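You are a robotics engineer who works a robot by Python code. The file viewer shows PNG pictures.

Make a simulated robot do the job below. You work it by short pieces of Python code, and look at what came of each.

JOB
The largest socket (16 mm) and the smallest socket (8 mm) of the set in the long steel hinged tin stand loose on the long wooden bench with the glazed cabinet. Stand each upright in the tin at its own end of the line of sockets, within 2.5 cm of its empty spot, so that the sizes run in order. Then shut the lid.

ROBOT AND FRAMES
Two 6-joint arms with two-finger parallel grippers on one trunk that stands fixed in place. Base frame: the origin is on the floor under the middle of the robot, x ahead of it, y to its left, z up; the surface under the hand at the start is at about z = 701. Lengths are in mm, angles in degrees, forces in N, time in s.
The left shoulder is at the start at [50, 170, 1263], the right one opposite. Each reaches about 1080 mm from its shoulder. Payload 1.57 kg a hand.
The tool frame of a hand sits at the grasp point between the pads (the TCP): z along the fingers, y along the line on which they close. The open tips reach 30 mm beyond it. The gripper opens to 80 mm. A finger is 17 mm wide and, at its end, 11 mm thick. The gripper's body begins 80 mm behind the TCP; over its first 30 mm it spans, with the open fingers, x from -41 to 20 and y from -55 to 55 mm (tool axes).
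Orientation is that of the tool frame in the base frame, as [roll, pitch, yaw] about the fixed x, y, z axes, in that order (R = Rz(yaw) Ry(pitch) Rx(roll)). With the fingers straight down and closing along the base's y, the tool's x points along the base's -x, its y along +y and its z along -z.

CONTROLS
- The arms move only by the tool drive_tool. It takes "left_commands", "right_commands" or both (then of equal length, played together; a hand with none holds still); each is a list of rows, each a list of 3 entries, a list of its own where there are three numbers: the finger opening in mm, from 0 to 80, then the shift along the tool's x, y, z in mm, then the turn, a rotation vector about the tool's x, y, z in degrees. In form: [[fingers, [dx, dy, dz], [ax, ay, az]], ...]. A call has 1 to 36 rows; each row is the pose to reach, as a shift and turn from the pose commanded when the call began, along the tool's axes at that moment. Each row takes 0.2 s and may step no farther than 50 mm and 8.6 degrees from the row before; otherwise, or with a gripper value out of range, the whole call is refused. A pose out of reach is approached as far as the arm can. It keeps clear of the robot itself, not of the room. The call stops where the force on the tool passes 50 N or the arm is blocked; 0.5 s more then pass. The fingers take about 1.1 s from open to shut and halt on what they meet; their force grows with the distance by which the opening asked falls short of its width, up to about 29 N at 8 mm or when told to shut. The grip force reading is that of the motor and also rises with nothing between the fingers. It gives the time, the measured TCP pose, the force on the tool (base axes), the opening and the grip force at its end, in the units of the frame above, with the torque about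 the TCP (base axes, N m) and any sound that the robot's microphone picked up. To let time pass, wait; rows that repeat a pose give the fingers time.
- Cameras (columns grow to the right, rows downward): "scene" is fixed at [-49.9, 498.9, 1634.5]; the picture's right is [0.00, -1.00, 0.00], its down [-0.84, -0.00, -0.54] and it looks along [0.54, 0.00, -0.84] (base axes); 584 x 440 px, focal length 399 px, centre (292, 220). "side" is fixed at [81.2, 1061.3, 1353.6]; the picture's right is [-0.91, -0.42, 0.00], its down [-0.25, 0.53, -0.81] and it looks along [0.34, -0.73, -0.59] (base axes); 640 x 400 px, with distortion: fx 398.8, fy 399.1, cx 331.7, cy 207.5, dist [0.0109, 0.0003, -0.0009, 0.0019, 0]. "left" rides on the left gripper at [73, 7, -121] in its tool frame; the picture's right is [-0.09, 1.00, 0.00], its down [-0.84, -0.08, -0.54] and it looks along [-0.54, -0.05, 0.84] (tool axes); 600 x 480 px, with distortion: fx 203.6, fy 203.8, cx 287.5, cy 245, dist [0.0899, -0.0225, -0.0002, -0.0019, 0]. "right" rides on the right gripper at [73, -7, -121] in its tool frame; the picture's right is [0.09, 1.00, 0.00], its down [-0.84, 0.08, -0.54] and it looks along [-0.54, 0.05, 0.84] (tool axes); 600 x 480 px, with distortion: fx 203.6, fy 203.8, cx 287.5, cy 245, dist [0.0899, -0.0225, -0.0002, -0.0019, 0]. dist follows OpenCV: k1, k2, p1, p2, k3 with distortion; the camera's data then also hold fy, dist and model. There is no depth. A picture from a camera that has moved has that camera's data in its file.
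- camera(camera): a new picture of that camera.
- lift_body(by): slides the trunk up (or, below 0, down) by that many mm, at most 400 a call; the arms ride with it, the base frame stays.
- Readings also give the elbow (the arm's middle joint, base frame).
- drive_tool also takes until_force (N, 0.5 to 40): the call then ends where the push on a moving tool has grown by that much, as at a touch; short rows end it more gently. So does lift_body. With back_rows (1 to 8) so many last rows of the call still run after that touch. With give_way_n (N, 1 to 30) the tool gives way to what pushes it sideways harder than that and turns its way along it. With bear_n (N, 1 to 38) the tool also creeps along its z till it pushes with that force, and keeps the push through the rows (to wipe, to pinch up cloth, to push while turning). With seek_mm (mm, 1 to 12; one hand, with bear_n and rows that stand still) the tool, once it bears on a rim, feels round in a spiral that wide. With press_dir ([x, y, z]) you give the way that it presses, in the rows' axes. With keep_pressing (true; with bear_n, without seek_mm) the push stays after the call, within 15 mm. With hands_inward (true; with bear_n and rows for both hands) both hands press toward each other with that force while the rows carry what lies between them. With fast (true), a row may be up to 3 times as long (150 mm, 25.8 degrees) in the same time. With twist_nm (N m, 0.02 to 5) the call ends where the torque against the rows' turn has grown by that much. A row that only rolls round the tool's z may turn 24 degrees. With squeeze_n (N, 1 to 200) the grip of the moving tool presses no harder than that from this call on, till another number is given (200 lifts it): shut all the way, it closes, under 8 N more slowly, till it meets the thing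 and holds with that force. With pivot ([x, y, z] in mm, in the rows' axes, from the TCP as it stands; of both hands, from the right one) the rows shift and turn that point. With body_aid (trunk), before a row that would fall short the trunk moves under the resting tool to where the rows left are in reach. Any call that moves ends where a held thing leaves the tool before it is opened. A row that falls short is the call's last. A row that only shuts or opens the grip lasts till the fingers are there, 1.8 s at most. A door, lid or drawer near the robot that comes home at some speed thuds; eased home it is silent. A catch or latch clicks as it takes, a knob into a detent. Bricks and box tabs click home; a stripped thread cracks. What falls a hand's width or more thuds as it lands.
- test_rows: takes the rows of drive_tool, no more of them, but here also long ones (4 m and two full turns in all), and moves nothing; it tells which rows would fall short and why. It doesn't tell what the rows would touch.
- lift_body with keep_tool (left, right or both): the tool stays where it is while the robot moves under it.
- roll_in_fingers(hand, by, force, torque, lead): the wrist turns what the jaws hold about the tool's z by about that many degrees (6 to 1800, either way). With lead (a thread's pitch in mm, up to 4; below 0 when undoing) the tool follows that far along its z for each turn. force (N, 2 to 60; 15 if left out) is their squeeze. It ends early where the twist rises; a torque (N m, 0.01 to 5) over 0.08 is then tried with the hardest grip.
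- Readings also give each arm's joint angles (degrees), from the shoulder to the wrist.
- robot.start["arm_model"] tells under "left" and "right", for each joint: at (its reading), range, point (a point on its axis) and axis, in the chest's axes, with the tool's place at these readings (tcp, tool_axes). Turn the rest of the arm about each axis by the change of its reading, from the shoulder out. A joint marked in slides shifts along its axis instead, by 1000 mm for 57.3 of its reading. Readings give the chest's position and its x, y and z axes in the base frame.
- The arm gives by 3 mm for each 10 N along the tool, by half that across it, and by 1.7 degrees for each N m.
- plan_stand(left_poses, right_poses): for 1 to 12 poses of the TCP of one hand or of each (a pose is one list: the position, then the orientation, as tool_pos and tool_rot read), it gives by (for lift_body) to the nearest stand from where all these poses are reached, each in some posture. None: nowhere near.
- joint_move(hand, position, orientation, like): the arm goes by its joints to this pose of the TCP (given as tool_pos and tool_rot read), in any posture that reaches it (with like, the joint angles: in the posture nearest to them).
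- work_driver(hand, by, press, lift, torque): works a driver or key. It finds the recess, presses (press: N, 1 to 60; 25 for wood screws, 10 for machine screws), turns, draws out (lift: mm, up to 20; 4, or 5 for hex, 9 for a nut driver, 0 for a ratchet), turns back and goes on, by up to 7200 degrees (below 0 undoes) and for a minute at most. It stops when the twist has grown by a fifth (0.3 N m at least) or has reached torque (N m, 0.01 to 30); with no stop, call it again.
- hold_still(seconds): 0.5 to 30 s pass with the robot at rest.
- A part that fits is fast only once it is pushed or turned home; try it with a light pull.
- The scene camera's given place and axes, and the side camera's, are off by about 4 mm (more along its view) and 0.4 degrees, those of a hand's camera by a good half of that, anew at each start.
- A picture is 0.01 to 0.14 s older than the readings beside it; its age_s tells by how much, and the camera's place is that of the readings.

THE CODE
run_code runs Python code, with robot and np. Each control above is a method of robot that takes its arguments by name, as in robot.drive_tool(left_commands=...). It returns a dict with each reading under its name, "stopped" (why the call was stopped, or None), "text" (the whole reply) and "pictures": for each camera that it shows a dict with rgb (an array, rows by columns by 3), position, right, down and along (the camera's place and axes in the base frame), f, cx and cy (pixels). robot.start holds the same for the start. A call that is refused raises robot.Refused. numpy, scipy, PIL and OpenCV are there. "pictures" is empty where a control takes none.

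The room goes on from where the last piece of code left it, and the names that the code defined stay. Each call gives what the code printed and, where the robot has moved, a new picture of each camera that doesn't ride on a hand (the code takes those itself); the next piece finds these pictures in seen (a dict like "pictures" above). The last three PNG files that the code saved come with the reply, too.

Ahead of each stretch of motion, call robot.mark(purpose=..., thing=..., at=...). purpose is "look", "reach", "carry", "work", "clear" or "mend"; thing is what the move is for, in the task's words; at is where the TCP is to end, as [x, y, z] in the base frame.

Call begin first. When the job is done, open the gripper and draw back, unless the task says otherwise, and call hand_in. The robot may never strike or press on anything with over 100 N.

Request:
begin()

```text
The code runs in /workdir/runs/start0.
t: 0.0
left_tool_pos: [793.5, 171.1, 1042.2]
left_tool_rot: [180.0, -0.1, -180.0]
left_ft_force: [0.4, 0.4, -0.2]
left_wrist_torque: [-0.02, 0.03, 0.01]
left_gripper_width: 80.2
left_grip_force: 0.1
left_joint angles: [0.0, 0.0, 9.0, 10.6, 0.0, -90.0, 0.0]
left_elbow: [692.1, 171.4, 1264.2]
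right_tool_pos: [814.6, 33.5, 1042.1]
right_tool_rot: [179.9, -0.1, 180.0]
right_ft_force: [0.6, -0.4, 0.2]
right_wrist_torque: [0.03, 0.02, 0.05]
right_gripper_width: 80.2
right_grip_force: 0.2
right_joint angles: [-14.9, 0.0, 10.4, 12.0, 0.0, -90.0, 14.8]
right_elbow: [719.3, 8.9, 1261.5]
trunk travel left (down, up): [-768.0, 202.0]
chest position: [1.9, 1.0, 1262.0]
chest axes: [[1.0, 0.0004, -0.0009], [-0.0004, 1.0, -0.0003], [0.0009, 0.0003, 1.0]]
at 0 s; pictures: scene, side
```

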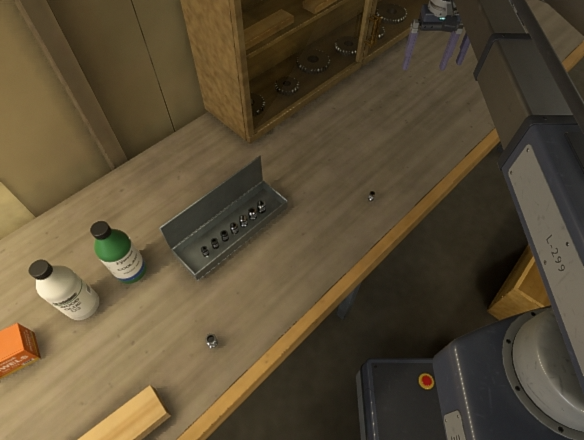

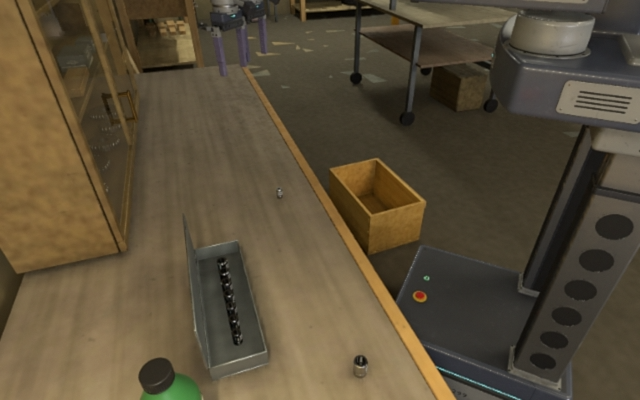

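```python
import cv2, json
from PIL import Image
st=robot.start
print(st.keys())
print(st['arm_model'])
P={}
for c in ['scene','side','left','right']:
    r=robot.camera(camera=c)
    P[c]=r['pictures'][c]
    print(c,{k:v for k,v in P[c].items() if k!='rgb'})
def crop(p,box,s,name):
    x0,y0,x1,y1=box
    im=p['rgb'][y0:y1,x0:x1]
    im=cv2.resize(im,None,fx=s,fy=s,interpolation=cv2.INTER_CUBIC)
    Image.fromarray(im).save(name)
crop(P['scene'],(140,140,400,370),4,'a.png')
crop(P['side'],(160,170,400,400),4,'b.png')
crop(P['left'],(0,0,600,480),2,'c.png')
```

```text
dict_keys(['stopped', 'text', 't', 'left_tool_pos', 'left_tool_rot', 'left_ft_force', 'left_wrist_torque', 'left_gripper_width', 'left_grip_force', 'left_joint angles', 'left_elbow', 'right_tool_pos', 'right_tool_rot', 'right_ft_force', 'right_wrist_torque', 'right_gripper_width', 'right_grip_force', 'right_joint angles', 'right_elbow', 'trunk travel left (down, up)', 'chest position', 'chest axes', 'pictures', 'arm_model'])
{'left': {'at': [0.0, 0.0, 9.01, 10.62, 0.0, -90.0, 0.0], 'range': [[-107.0, 107.0], [0.0, 0.0], [0.0, 14.0], [0.0, 14.0], [-164.0, 164.0], [-115.0, 115.0], [-172.0, 172.0]], 'point': [[48.9, 169.7, -109.2], [48.8, 169.6, 0.8], [486.0, 169.6, 1.2], [691.3, 169.6, 1.4], [691.3, 169.6, 1.4], [791.3, 169.6, 1.5], [791.4, 169.7, -63.5]], 'axis': [[-0.0009, -0.0003, 1.0], [0.0, 0.0, 0.0], [1.0, 0.0, 0.001], [1.0, 0.0, 0.001], [-1.0, 0.0, -0.001], [0.0, -1.0, -0.0003], [-0.0009, -0.0003, 1.0]], 'slides': [False, False, True, True, False, False, False], 'tcp': [791.5, 169.7, -218.5], 'tool_axes': [[-1.0, 0.0, -0.0009], [0.0, 1.0, 0.0003], [0.0009, 0.0003, -1.0]]}, 'right': {'at': [-14.87, 0.0, 10.37, 11.97, 0.0, -90.0, 14.85], 'range': [[-107.0, 107.0], [0.0, 0.0], [0.0, 14.0], [0.0, 14.0],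 [-164.0, 164.0], [-115.0, 115.0], [-172.0, 172.0]], 'point': [[48.9, -170.3, -109.3], [48.8, -170.4, 0.7], [494.4, -52.1, 1.1], [715.6, 6.7, 1.4], [715.6, 6.7, 1.4], [812.2, 32.3, 1.5], [812.3, 32.3, -63.5]], 'axis': [[0.0009, 0.0003, -1.0], [0.0, 0.0, 0.0], [0.9665, 0.2566, 0.001], [0.9665, 0.2566, 0.001], [0.9665, 0.2566, 0.001], [0.2566, -0.9665, 0.0], [0.001, 0.0002, -1.0]], 'slides': [False, False, True, True, False, False, False], 'tcp': [812.4, 32.4, -218.5], 'tool_axes': [[-1.0, -0.0004, -0.001], [-0.0004, 1.0, 0.0002], [0.001, 0.0002, -1.0]]}}
scene {'position': array([ -49.9,  498.9, 1634.5]), 'right': array([ 0.0021, -1.    ,  0.    ]), 'down': array([-0.8448, -0.0018, -0.5351]), 'along': array([ 0.5351,  0.0011, -0.8448]), 'f': 398.6, 'cx': 292.0, 'cy': 220.0, 'age_s': 0.113}
side {'position': array([  81.2, 1061.3, 1353.6]), 'right': array([-0.9054, -0.4245,  0.    ]), 'down': array([-0.2487,  0.5304, -0.8105]), 'along': array([ 0.344 , -0.7338, -0.5858]), 'f': 398.8, 'cx': 331.7, 'cy': 207.5, 'fy': 399.1, 'dist': array([ 0.0109,  0.0003, -0.0009,  0.0019,  0.    ]), 'model': 'radial', 'age_s': 0.124}
left {'position': array([ 723.1,  177.5, 1163.4]), 'right': array([ 9.190e-02,  9.958e-01, -9.000e-04]), 'down': array([ 0.837 , -0.0768,  0.5418]), 'along': array([ 0.5394, -0.0505, -0.8405]), 'f': 203.6, 'cx': 287.5, 'cy': 245.0, 'fy': 203.8, 'dist': array([ 0.0899, -0.0225, -0.0002, -0.0019,  0.    ]), 'model': 'radial', 'age_s': 0.124}
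right {'position': array([ 741.7,   26.5, 1162.6]), 'right': array([-9.400e-02,  9.956e-01, -6.000e-04]), 'down': array([0.8366, 0.0792, 0.5421]), 'along': array([ 0.5398,  0.0505, -0.8403]), 'f': 203.6, 'cx': 287.5, 'cy': 245.0, 'fy': 203.8, 'dist': array([ 0.0899, -0.0225, -0.0002, -0.0019,  0.    ]), 'model': 'radial', 'age_s': 0.132}
at 0 s; pictures: a.png, b.png, c.png
```

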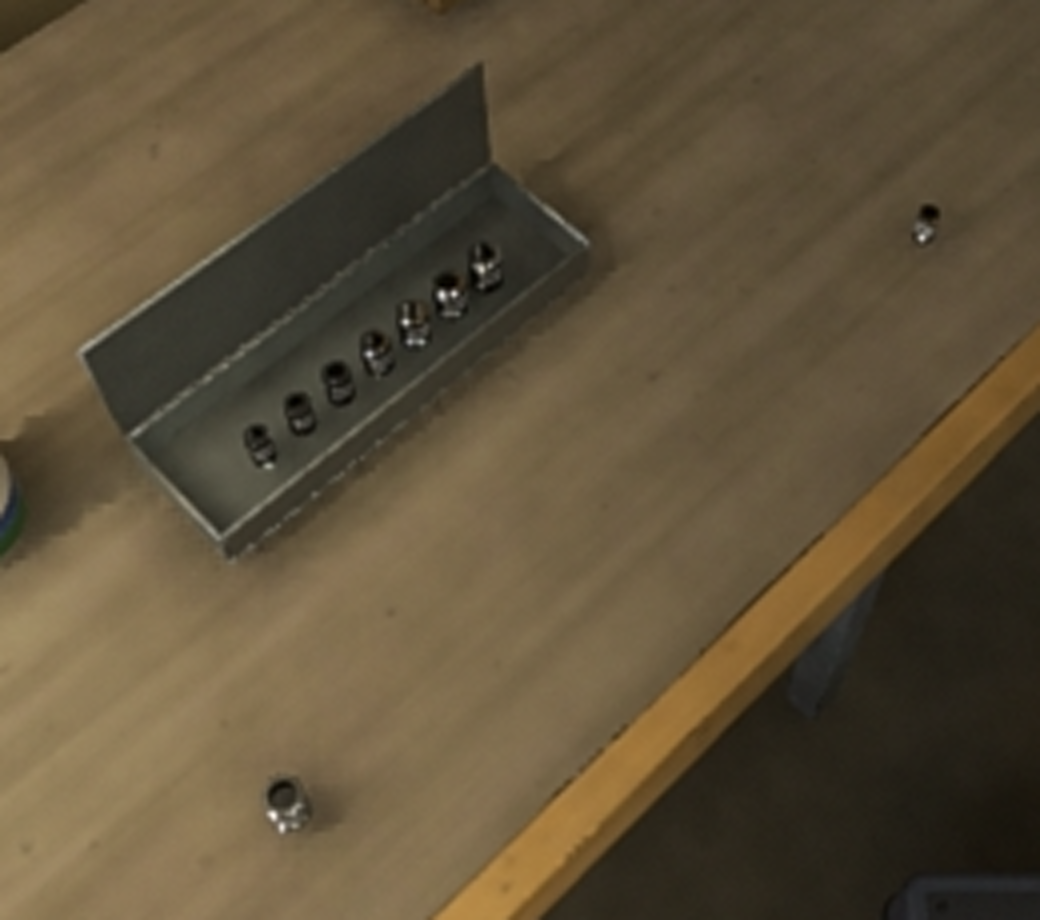

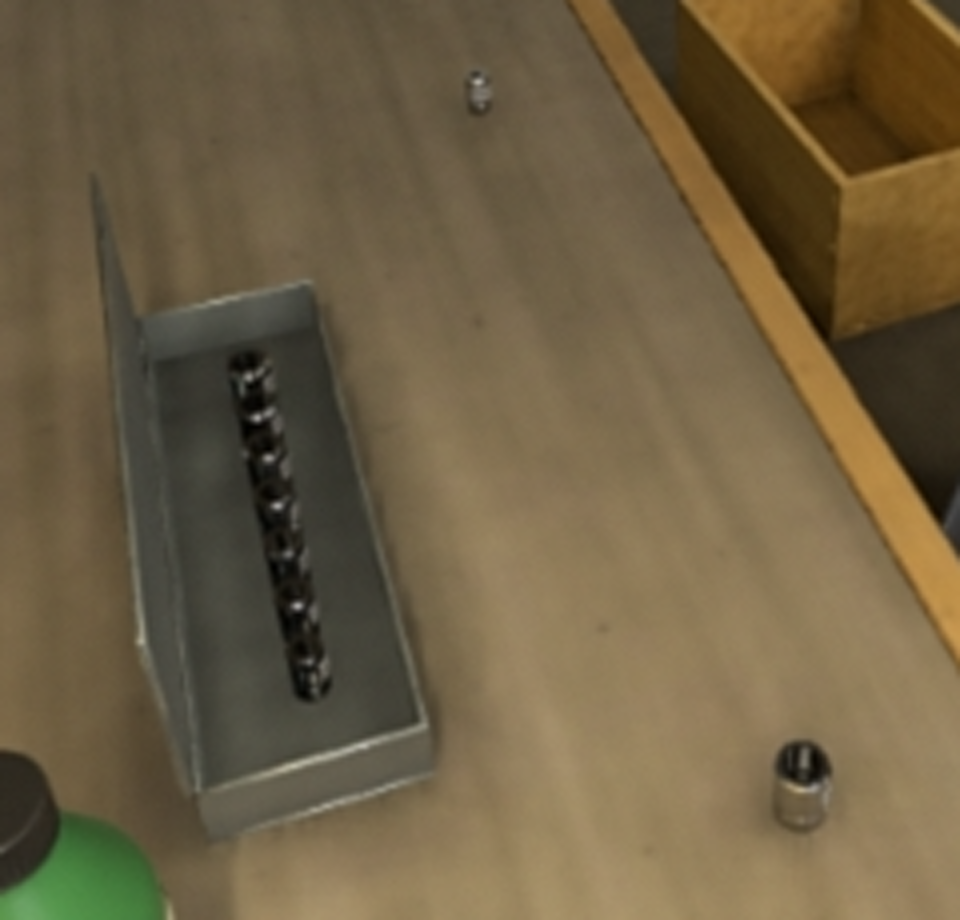

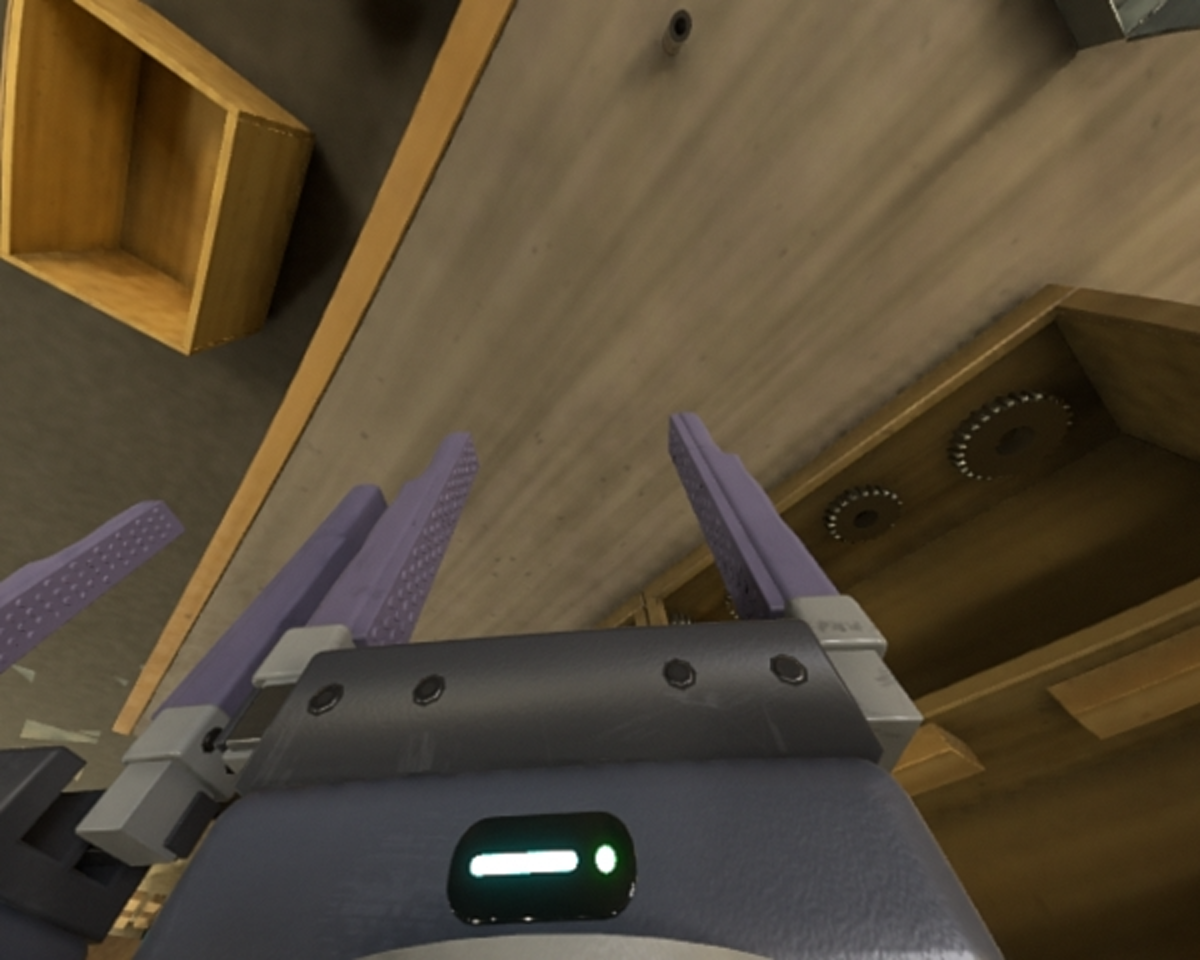

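```python
from scipy.spatial.transform import Rotation as Rot
def ray(p,u,v):
    fx=p['f'];fy=p.get('fy',fx)
    if 'dist' in p:
        K=np.array([[fx,0,p['cx']],[0,fy,p['cy']],[0,0,1.]])
        x,y=cv2.undistortPointsIter(np.array([[[u,v]]],float),K,np.array(p['dist'],float),None,None,(3,100,1e-9))[0,0]
    else: x,y=(u-p['cx'])/fx,(v-p['cy'])/fy
    d=x*np.array(p['right'])+y*np.array(p['down'])+np.array(p['along'])
    return np.array(p['position'],float),d/np.linalg.norm(d)
def onz(p,u,v,z):
    o,d=ray(p,u,v); return o+d*(z-o[2])/d[2]
def tri(obs):
    A=np.zeros((3,3));b=np.zeros(3);rs=[]
    for p,u,v in obs:
        o,d=ray(p,u,v);M=np.eye(3)-np.outer(d,d);A+=M;b+=M@o;rs.append((o,M))
    X=np.linalg.solve(A,b)
    return X,[round(float(np.linalg.norm(M@(X-o))),1) for o,M in rs]
def proj(p,X):
    X=np.atleast_2d(np.array(X,float))-p['position']
    c=np.stack([X@p['right'],X@p['down'],X@p['along']],1)
    fx=p['f'];fy=p.get('fy',fx)
    K=np.array([[fx,0,p['cx']],[0,fy,p['cy']],[0,0,1.]])
    uv,_=cv2.projectPoints(c,np.zeros(3),np.zeros(3),K,np.array(p.get('dist',np.zeros(5)),float))
    return uv[:,0]
np.set_printoptions(precision=1,suppress=True)
sc=lambda x,y:(P['scene'],140+(x+.5)/4-.5,140+(y+.5)/4-.5)
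sd=lambda x,y:(P['side'],160+(x+.5)/4-.5,170+(y+.5)/4-.5)
pts={'rim front near':((224,538),(424,724)),'rim front far':((588,243),(310,284)),'rim back near':((131,437),(200,792)),'rim back far':((493,166),(142,320)),
'lid near':((82,354),(142,642)),'lid far':((481,63),(93,174)),'bottom front near':((228,560),(432,772)),
'big top':((284,793),(803,762)),'small top':((929,212),(478,78)),'s9':((257,433),(311,655)),'s15':((484,253),(248,362))}
for k,(a,b) in pts.items(): print(k,*tri([sc(*a),sd(*b)]))
print(tri([sc(929,212),sd(478,78),(P['left'],340.5,11)]))
crop(P['scene'],(150,145,300,290),7,'a.png')
crop(P['side'],(170,200,290,390),6,'b.png')
crop(P['right'],(0,0,600,480),2,'c.png')
for row in ([80,[0,0,20],[0,0,0]],[80,[0,0,100],[0,0,0]],[80,[0,0,300],[0,0,0]],[80,[200,100,0],[0,0,0]]):
    print(row,robot.test_rows(left_commands=[row])['text'])
```

```text
rim front near [359.2 734.  746.4] [2.4, 2.4]
rim front far [578.3 515.1 746.8] [2.3, 2.3]
rim back near [426.6 801.4 747.6] [1.3, 1.3]
rim back far [643.6 582.5 748.4] [2.7, 2.7]
lid near [427.9 804.4 848.5] [2.4, 2.4]
lid far [648.6 584.4 850.5] [2.8, 2.8]
bottom front near [356.9 737.2 717.3] [1.8, 1.8]
big top [204.5 680.3 745.3] [1.8, 1.8]
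small top [608.7 278.7 741.3] [2.0, 2.0]
s9 [429.9 723.2 743.2] [0.5, 0.5]
s15 [568.1 585.3 749.3] [2.2, 2.2]
(array([619.9, 267. , 727.1]), [8.2, 4.8, 5.0])
[80, [0, 0, 20], [0, 0, 0]] left hand would fall short: row 1 (row 1: the arm can't take that pose from this posture; short by 20.0 mm and 0.0 degrees; no clear posture reaches the last pose from here; with body_aid the robot looks for a place from which the rows are in reach)
[80, [0, 0, 100], [0, 0, 0]] left hand would fall short: row 1 (row 1: the arm can't take that pose from this posture; short by 99.0 mm and 0.0 degrees; the last pose is in reach with the trunk moved by -100.0 mm; with body_aid the robot looks for a place from which the rows are in reach)
[80, [0, 0, 300], [0, 0, 0]] left hand would fall short: row 1 (row 1: the arm can't take that pose from this posture; short by 299.0 mm and 0.0 degrees; the last pose is in reach with the trunk moved by -300.0 mm; with body_aid the robot looks for a place from which the rows are in reach)
[80, [200, 100, 0], [0, 0, 0]] every row is in reach
at 0 s; pictures: scene, side, a.png, b.png, c.png
```

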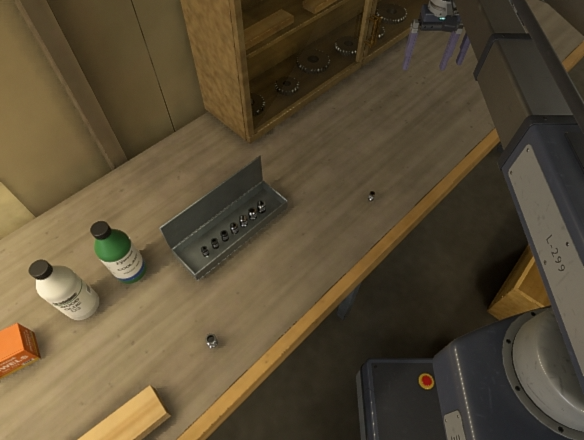

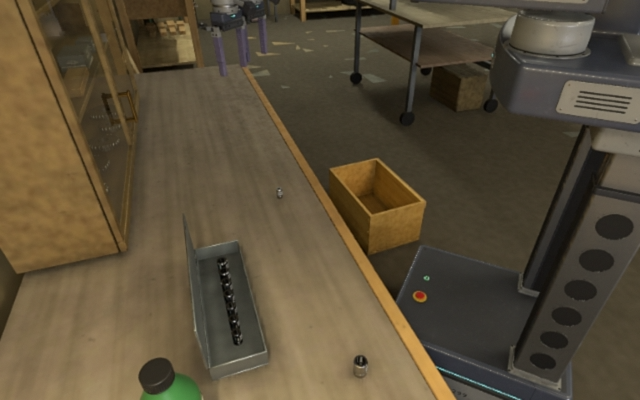

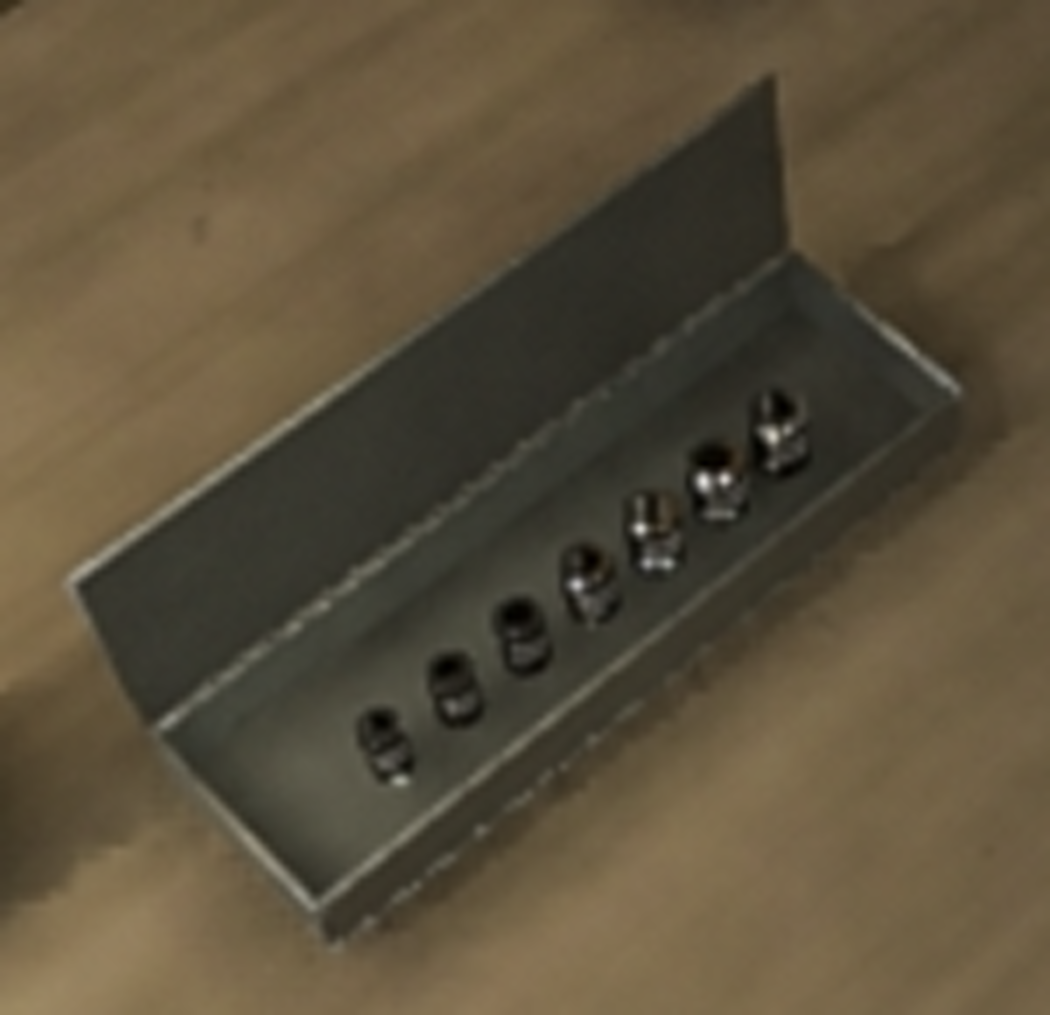

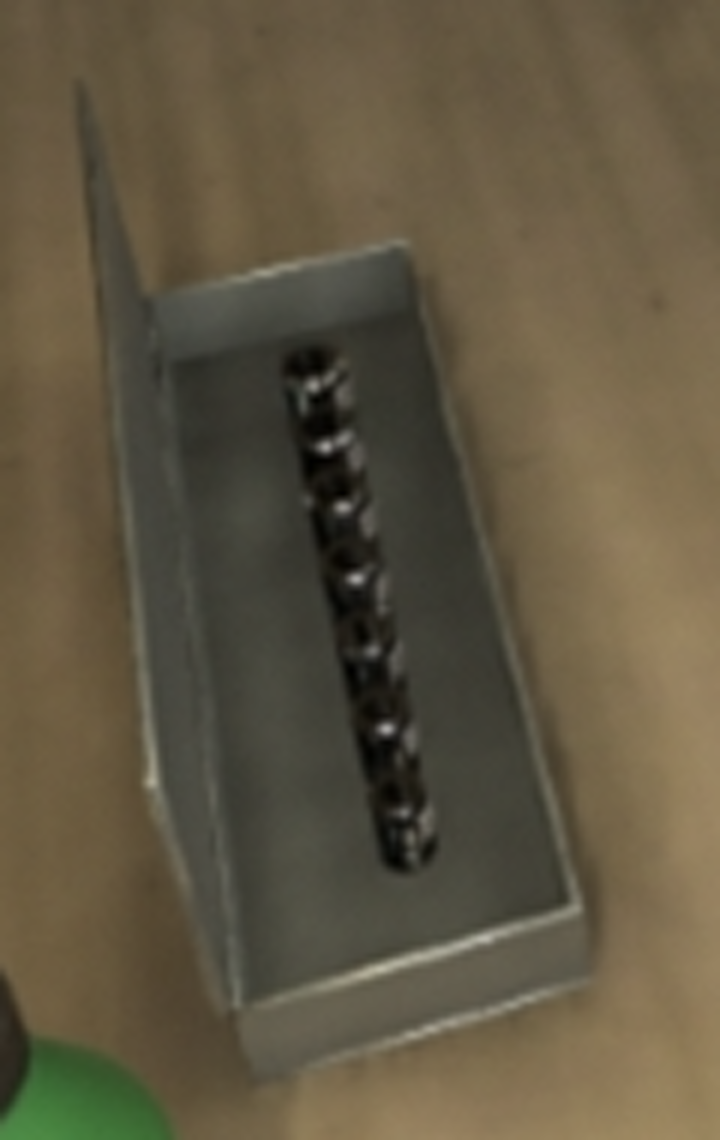

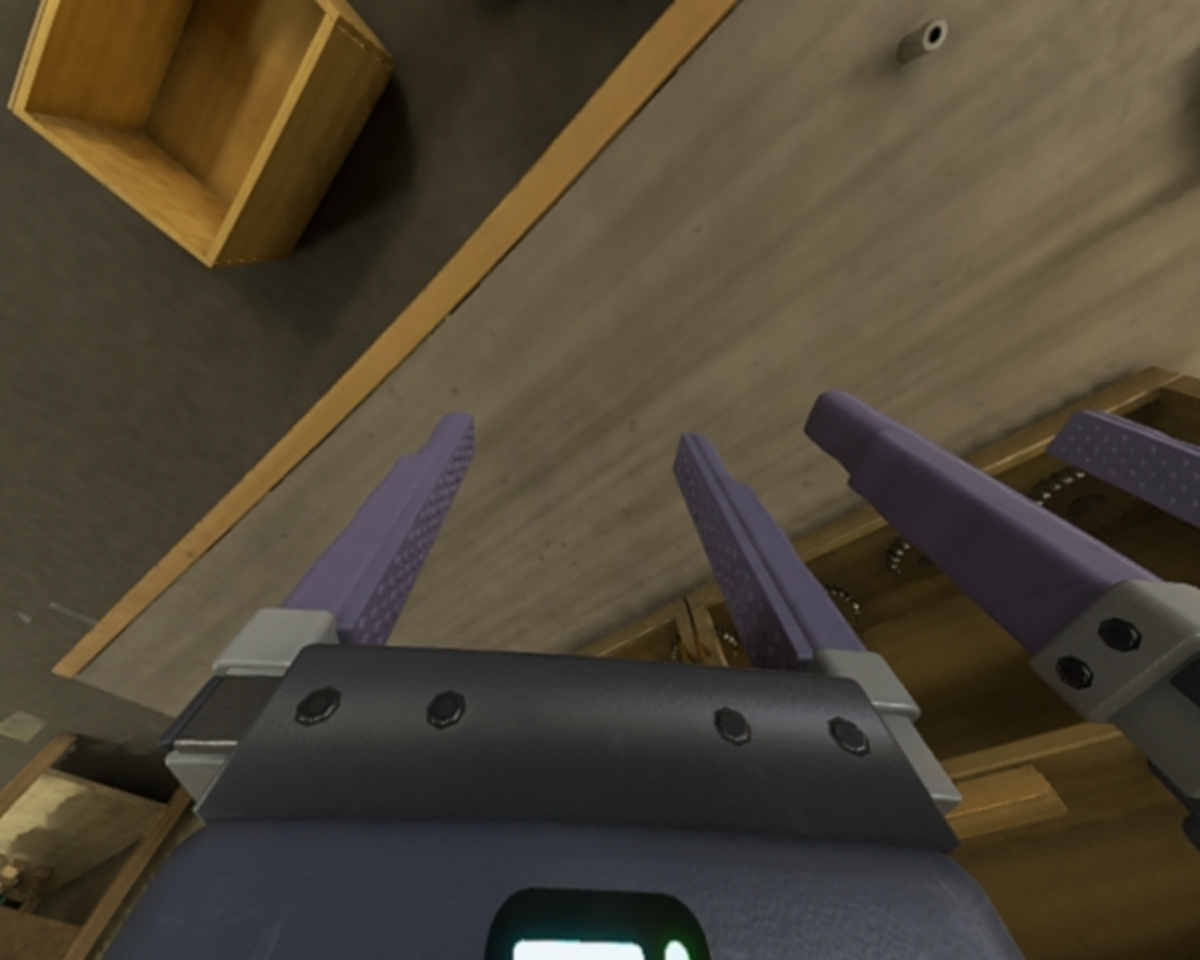

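```python
def tile(p,u,v,r=15,s=10,gain=1.0,marks=None):
    u0,v0=int(round(u))-r,int(round(v))-r
    im=cv2.copyMakeBorder(p['rgb'],100,100,100,100,cv2.BORDER_CONSTANT)[v0+100:v0+100+2*r,u0+100:u0+100+2*r]
    im=np.clip(im.astype(float)*gain,0,255).astype(np.uint8)
    im=cv2.resize(im,None,fx=s,fy=s,interpolation=cv2.INTER_CUBIC)
    step=5 if r<=20 else 10
    for k in range(2*r):
        if (u0+k)%step==0:
            x=int((k+.5)*s);cv2.line(im,(x,0),(x,6),(255,255,0),1);cv2.putText(im,str(u0+k),(x-12,18),0,0.35,(255,255,0),1)
        if (v0+k)%step==0:
            y=int((k+.5)*s);cv2.line(im,(0,y),(6,y),(255,255,0),1);cv2.putText(im,str(v0+k),(8,y+4),0,0.35,(255,255,0),1)
    for (a,b) in ([(u,v)] if marks is None else marks):
        cv2.circle(im,(int((a-u0+.5)*s),int((b-v0+.5)*s)),2,(255,0,0),-1)
    return im
def sheet(ts,n,name):
    while len(ts)%n: ts.append(np.zeros_like(ts[0]))
    Image.fromarray(np.vstack([np.hstack(ts[i:i+n]) for i in range(0,len(ts),n)])).save(name)
O={'small':{'scene':(371.9,192.6),'side':(279.1,189.1),'left':(340.5,11),'right':(467.3,17.2)},
'cab':{'scene':(250,142),'side':(122,253),'left':(528,143),'right':(577,184)},
'box1':{'side':(378,158),'left':(0.5,126),'right':(5,52)},
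'box2':{'side':(330,168),'left':(95,176),'right':(104,132)},
'box3':{'side':(371,216),'left':(117,55),'right':(166,6)},
'benchend':{'side':(247,67),'left':(56,365),'right':(26,335)}}
ts=[]
for k,o in O.items():
    for c,(u,v) in o.items():
        t=tile(P[c],u,v,15,8,1.4);cv2.putText(t,k+' '+c,(60,230),0,0.5,(0,255,255),1);ts.append(t)
sheet(ts,5,'a.png')
crop(P['scene'],(390,0,490,80),10,'b.png')
crop(P['side'],(185,0,285,85),10,'c.png')
```

```text
at 0 s; pictures: a.png, b.png, c.png
```

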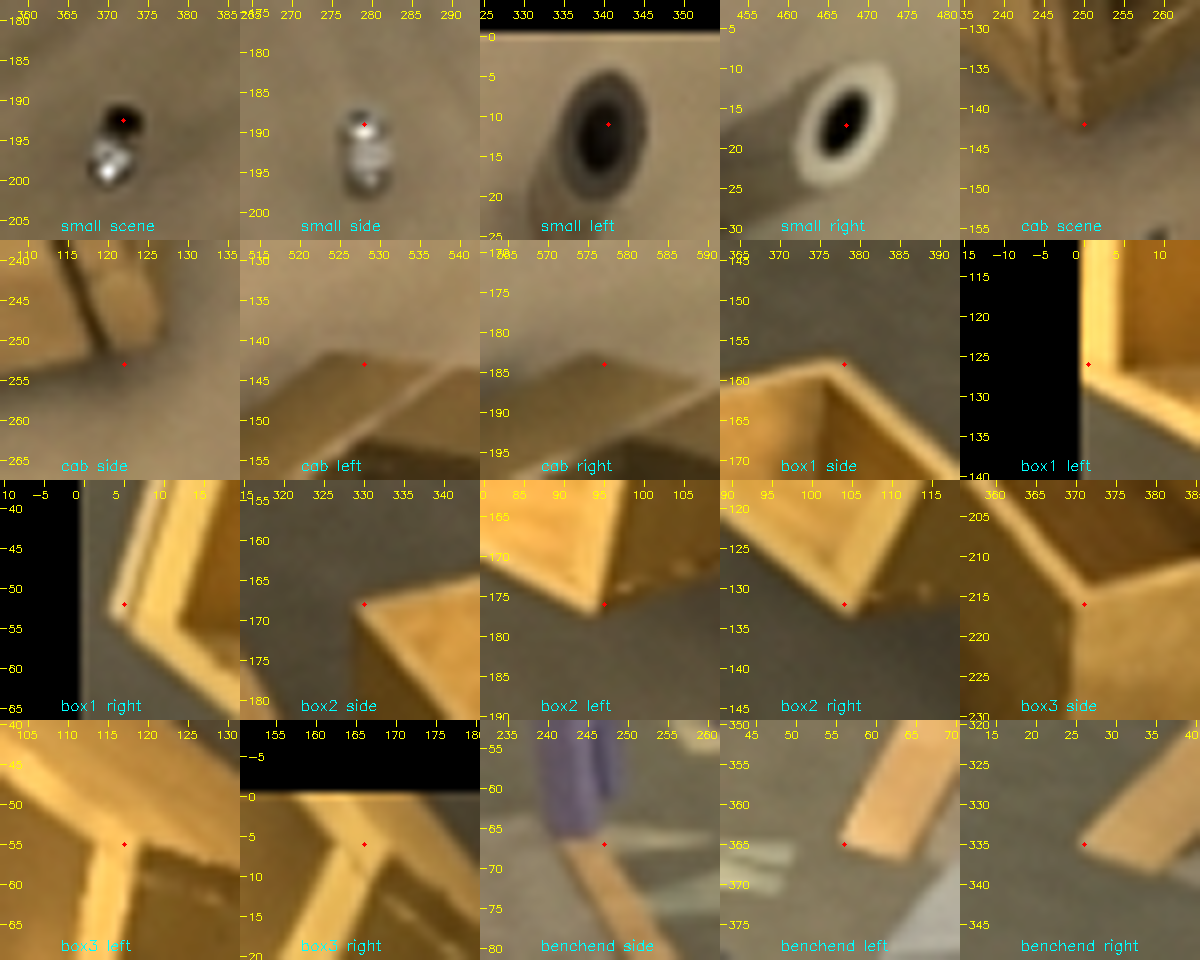

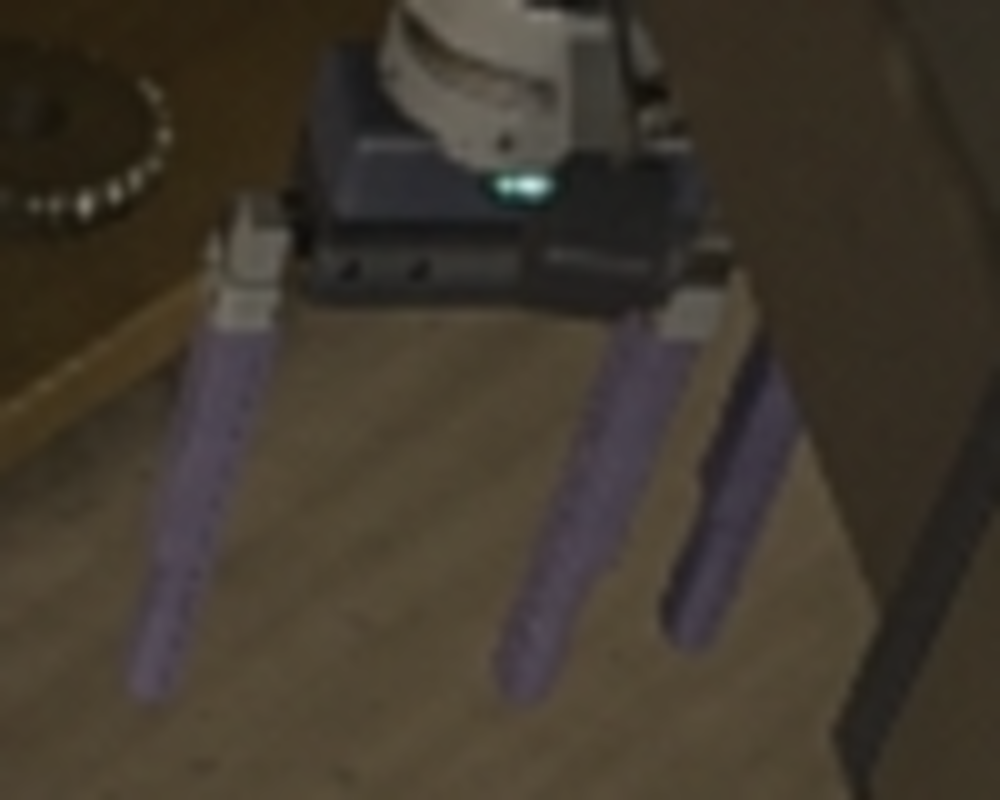

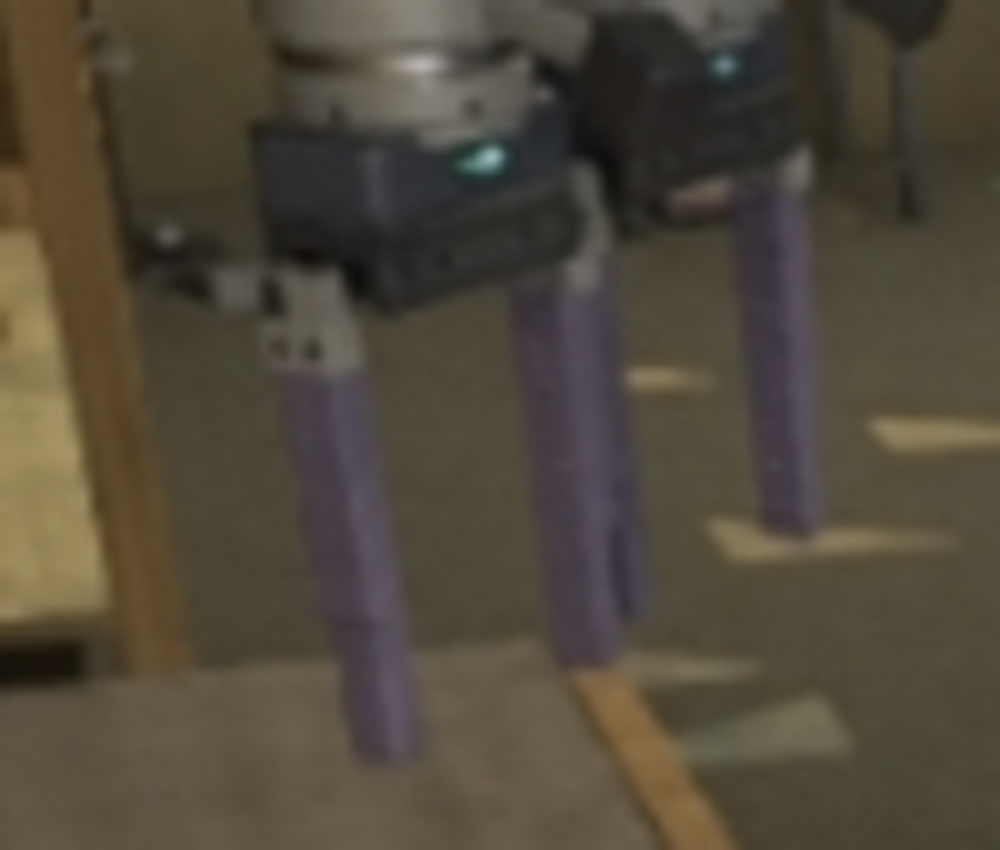

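```python
from scipy.optimize import least_squares
def Rof(r): return Rot.from_euler('xyz',r,degrees=True).as_matrix()
for c in P: P[c]['cam']=c
def corr(p,x):
    q=dict(p);A=np.stack([p['right'],p['down'],p['along']],1)
    q['position']=p['position']+A@x[:3]
    B=A@Rot.from_rotvec(np.radians(x[3:6])).as_matrix()
    q['right'],q['down'],q['along']=B.T
    return q
OBS={}
for k,(a,b) in pts.items():
    if k in('s9','s15','small top'): continue
    OBS[k]=[sc(*a),sd(*b)]
O={'small':{'scene':(372,192.6),'side':(279,188.8),'left':(339.7,12.5),'right':(467,16.8)},
'cab':{'scene':(249,141),'side':(127.5,250),'left':(524,141.5),'right':(575.5,182.3)},
'box1':{'side':(377.5,157),'left':(-0.5,128),'right':(3,53.8)},
'box2':{'side':(328.8,167.8),'left':(94.3,177.5),'right':(104.7,133.7)},
'box3':{'side':(369.8,215.5),'left':(119,54),'right':(169.5,6.5)},
'benchend':{'left':(55.5,365),'right':(25.3,335.7)},
'f1':{'scene':(404.5,69),'side':(223.2,75)},'f2':{'scene':(441.7,69),'side':(243.2,65.5)},'f3':{'scene':(458.2,64)},'f4':{'side':(263.8,52.5)}}
for k,o in O.items(): OBS[k]=[(P[c],u,v) for c,(u,v) in o.items()]
KN={'f1':([793.5,216,1012.2],1.),'f2':([793.5,126.2,1012.2],1.),'f3':([814.6,78.5,1012.1],1.),'f4':([814.6,-11.5,1012.1],1.)}
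ZK={'bottom front near':(701,2.),'benchend':(701,2.)}
cams=['scene','side','left','right']
def ba():
    keys=list(OBS)
    X0=[KN[k][0] if k in KN else tri(OBS[k])[0] for k in keys]
    def res(x):
        C={c:x[6*i:6*i+6] for i,c in enumerate(cams)};X=x[24:].reshape(-1,3);r=[]
        for c in cams:
            s=np.array([3,3,6,.3,.3,.3])*(1 if c in('scene','side') else .6);r+=list(C[c]/s)
        for k,Xk in zip(keys,X):
            for p,u,v in OBS[k]: r+=list((proj(corr(p,C[p['cam']]),Xk)[0]-[u,v])/0.5)
            if k in KN: r+=list((Xk-KN[k][0])/KN[k][1])
            if k in ZK: r.append((Xk[2]-ZK[k][0])/ZK[k][1])
        return np.array(r)
    s=least_squares(res,np.r_[np.zeros(24),np.ravel(X0)],loss='soft_l1')
    C={c:s.x[6*i:6*i+6] for i,c in enumerate(cams)};X=dict(zip(keys,s.x[24:].reshape(-1,3)))
    for c in cams: print(c,np.round(C[c],2).tolist())
    for k in keys: print(k,X[k],[round(float(np.linalg.norm(proj(corr(p,C[p['cam']]),X[k])[0]-[u,v])),1) for p,u,v in OBS[k]])
    return C,X
C,X=ba()
Q={c:corr(P[c],C[c]) for c in cams}
print('edge',[onz(Q['side'],u,v,701) for u,v in[(456,400),(330,200),(250,70)]],[onz(Q['scene'],u,v,701) for u,v in[(200,440),(497,140)]])
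print('cab',[onz(Q['scene'],u,v,701) for u,v in[(249,141),(208,111),(360,70),(410,35)]])
print('green cap',tri([(Q['scene'],100,228),(Q['side'],156,372)]))
# gripper body in the tool frame
R0=Rof(st['left_tool_rot']);T0=np.array(st['left_tool_pos'])
def intool(p,R,T):
    q=dict(p);q['position']=R.T@(p['position']-T)
    for k in('right','down','along'): q[k]=R.T@p[k]
    return q
LT=intool(P['left'],R0,T0)
def onx(p,u,v,x):
    o,d=ray(p,u,v); return o+d*(x-o[0])/d[0]
for u,v in[(320,655),(808,620),(240,795),(880,760),(150,920),(990,920)]: print('body',onx(LT,u/2,v/2,20))
for u,v in[(447,436),(470,433),(478,465),(672,415),(692,413),(670,450)]: print('tip',onz(LT,u/2,v/2,30))
for u,v in[(290,630),(350,627),(790,598),(850,597),(885,645),(920,715)]: print('carrier',onx(LT,u/2,v/2,9))
```

```text
scene [-0.02, -3.21, -2.49, 0.05, 0.54, -0.35]
side [0.65, 1.43, 2.91, -0.13, 0.0, 0.17]
left [1.73, 0.28, -4.88, -0.06, 0.1, 0.16]
right [-1.33, 0.11, 2.86, -0.02, -0.02, -0.11]
rim front near [366.3 727.8 732.7] [0.3, 0.2]
rim front far [589.1 505.  733.7] [0.2, 0.2]
rim back near [434.9 796.1 733.5] [0.1, 0.1]
rim back far [655.5 573.6 735.5] [0.1, 0.1]
lid near [435.6 799.6 838. ] [0.6, 0.3]
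lid far [659.1 576.4 840.8] [0.1, 0.1]
bottom front near [364.4 730.7 701.7] [0.2, 0.1]
big top [208.8 673.5 731.3] [0.2, 0.2]
small [620.3 264.6 729.3] [0.6, 0.6, 0.1, 0.1]
cab [824.  623.5 711.8] [2.0, 0.3, 0.2, 0.2]
box1 [ 704.5 -893.1  231.7] [0.2, 0.7, 0.5]
box2 [ 902.9 -657.1  238.1] [0.0, 0.0, 0.0]
box3 [ 542.7 -339.8  243.2] [0.3, 0.8, 0.4]
benchend [1484.4 -787.2  701. ] [0.1, 0.0]
f1 [ 793.5  216.3 1011.9] [0.4, 0.3]
f2 [ 793.5  125.7 1012.3] [0.5, 0.2]
f3 [ 814.5   78.7 1011.8] [0.2]
f4 [ 814.5  -11.6 1012.2] [0.1]
edge [array([ 44., 656., 701.]), array([480.6, 218.8, 701. ]), array([1371.9, -684.2,  701. ])] [array([  8.3, 677.8, 701. ]), array([ 857.2, -169.1,  701. ])]
cab [array([842.6, 627.1, 701. ]), array([977.2, 772.8, 701. ]), array([1200.5,  241.6,  701. ]), array([1420.4,   23.2,  701. ])]
green cap (array([391.8, 901.6, 905.7]), [0.4, 0.4])
body [ 20.  -35.9 -81.9]
body [ 20.   34.9 -81.1]
body [ 20.  -35.2 -99. ]
body [ 20.   33.6 -98.6]
body [  20.   -36.7 -108.5]
body [  20.    35.  -110.1]
tip [  3.8 -51.6  30. ]
tip [  4.3 -42.2  30. ]
tip [-10.5 -42.3  30. ]
tip [ 4.7 38.5 30. ]
tip [ 4.7 46.1 30. ]
tip [-10.7  38.3  30. ]
carrier [  9.  -54.2 -67.1]
carrier [  9.  -42.6 -67.6]
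carrier [  9.   40.3 -67.5]
carrier [  9.   50.4 -67.8]
carrier [  9.   50.1 -77.6]
carrier [  9.   47.9 -88.4]
at 0 s; pictures: none, as the robot has not moved
```

```python
U=np.array([1,-1,0])/2**.5;N=np.array([1,1,0])/2**.5;Z=np.array([0,0,1.])
RG=np.stack([-U,N,-Z],1)
S=dict(st)
def upd(r):
    global S
    S=dict(S);S.update({k:v for k,v in r.items() if k!='pictures'})
    print('stopped',r['stopped'],'| t',r.get('t'),'| L',r['left_tool_pos'],r['left_tool_rot'],'F',r['left_ft_force'],'w',r['left_gripper_width'],'g',r['left_grip_force'],'| R',r.get('right_tool_pos'))
    ex={k:v for k,v in r.items() if k not in st}
    if ex: print(ex)
    return r
def pose(h='left'): return np.array(S[h+'_tool_pos'],float),Rof(S[h+'_tool_rot'])
def ease(n):
    k=min(3,n//2);v=np.ones(n)
    for i in range(k): v[i]=v[-1-i]=(i+1)/(k+1)
    return np.cumsum(v)/v.sum()
def rows_to(h,xy,R1,w0,w1,n):
    T,R=pose(h);d=np.array([xy[0]-T[0],xy[1]-T[1],0.])
    dl=R.T@d
    rv=np.zeros(3) if R1 is None else Rot.from_matrix(R.T@R1).as_rotvec(degrees=True)
    return [[float(w0+(w1-w0)*s),(dl*s).tolist(),(rv*s).tolist()] for s in ease(n)]
def pic(c):
    p=robot.camera(camera=c)['pictures'][c];p['cam']=c;return p
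L=rows_to('left',(620.3,264.6),RG,80,40,9);Rr=rows_to('right',(592,-25.5),None,80,80,9)
t=robot.test_rows(left_commands=L,right_commands=Rr)['text'];print(t)
if 'every row' in t:
    robot.mark(purpose='reach',thing='smallest socket (8 mm)',at=[620.3,264.6,739])
    upd(robot.drive_tool(left_commands=L,right_commands=Rr))
    H1=pic('left')
    r=upd(robot.lift_body(by=-255));print(r['text'])
    H2=pic('left')
    crop(H1,(0,0,600,480),2,'a.png');crop(H2,(0,0,600,480),2,'b.png')
```

```text
every row is in reach
stopped None | t 2.5 | L [662.9, 241.2, 1043.2] [179.9, -0.2, 146.2] F [0.5, -0.7, -0.6] w 49.7 g 0.1 | R [674.9, -5.7, 1041.2]
{'right hand out of reach, approached as far as the arm can': "row 6 (row 6: the arm can't take that pose from this posture; short by 28.0 mm and 0.0 degrees)", "left joints allow a turn about the tool's z of": [130.0, -210.0], "right joints allow a turn about the tool's z of": [150.0, -180.0]}
stopped None | t 5.8 | L [662.1, 240.4, 787.5] [179.9, -0.1, 146.2] F [0.2, -0.3, 0.8] w 49.7 g 0.0 | R [674.2, -6.6, 785.8]
t: 5.8
left_tool_pos: [662.1, 240.4, 787.5]
left_tool_rot: [179.9, -0.1, 146.2]
left_ft_force: [0.2, -0.3, 0.8]
left_wrist_torque: [-0.01, -0.02, -0.02]
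left_gripper_width: 49.7
left_grip_force: 0.0
left_joint angles: [6.5, 0.0, 5.4, 7.0, -0.1, -89.9, -40.3]
left_elbow: [563.1, 228.3, 1008.1]
right_tool_pos: [674.2, -6.6, 785.8]
right_tool_rot: [179.9, -0.1, 180.0]
right_ft_force: [0.9, -0.1, -0.2]
right_wrist_torque: [0.0, -0.03, 0.01]
right_gripper_width: 80.2
right_grip_force: 0.1
right_joint angles: [-14.7, 0.0, 6.3, 7.8, 0.0, -90.1, 14.7]
right_elbow: [578.1, -30.1, 1007.1]
trunk travel left (down, up): [-513.0, 457.0]
chest position: [-0.2, -0.2, 1007.0]
chest axes: [[1.0, 0.0, -0.0006], [0.0, 1.0, -0.0003], [0.0006, 0.0003, 1.0]]
at 6 s; pictures: scene, side, a.png, b.png
```

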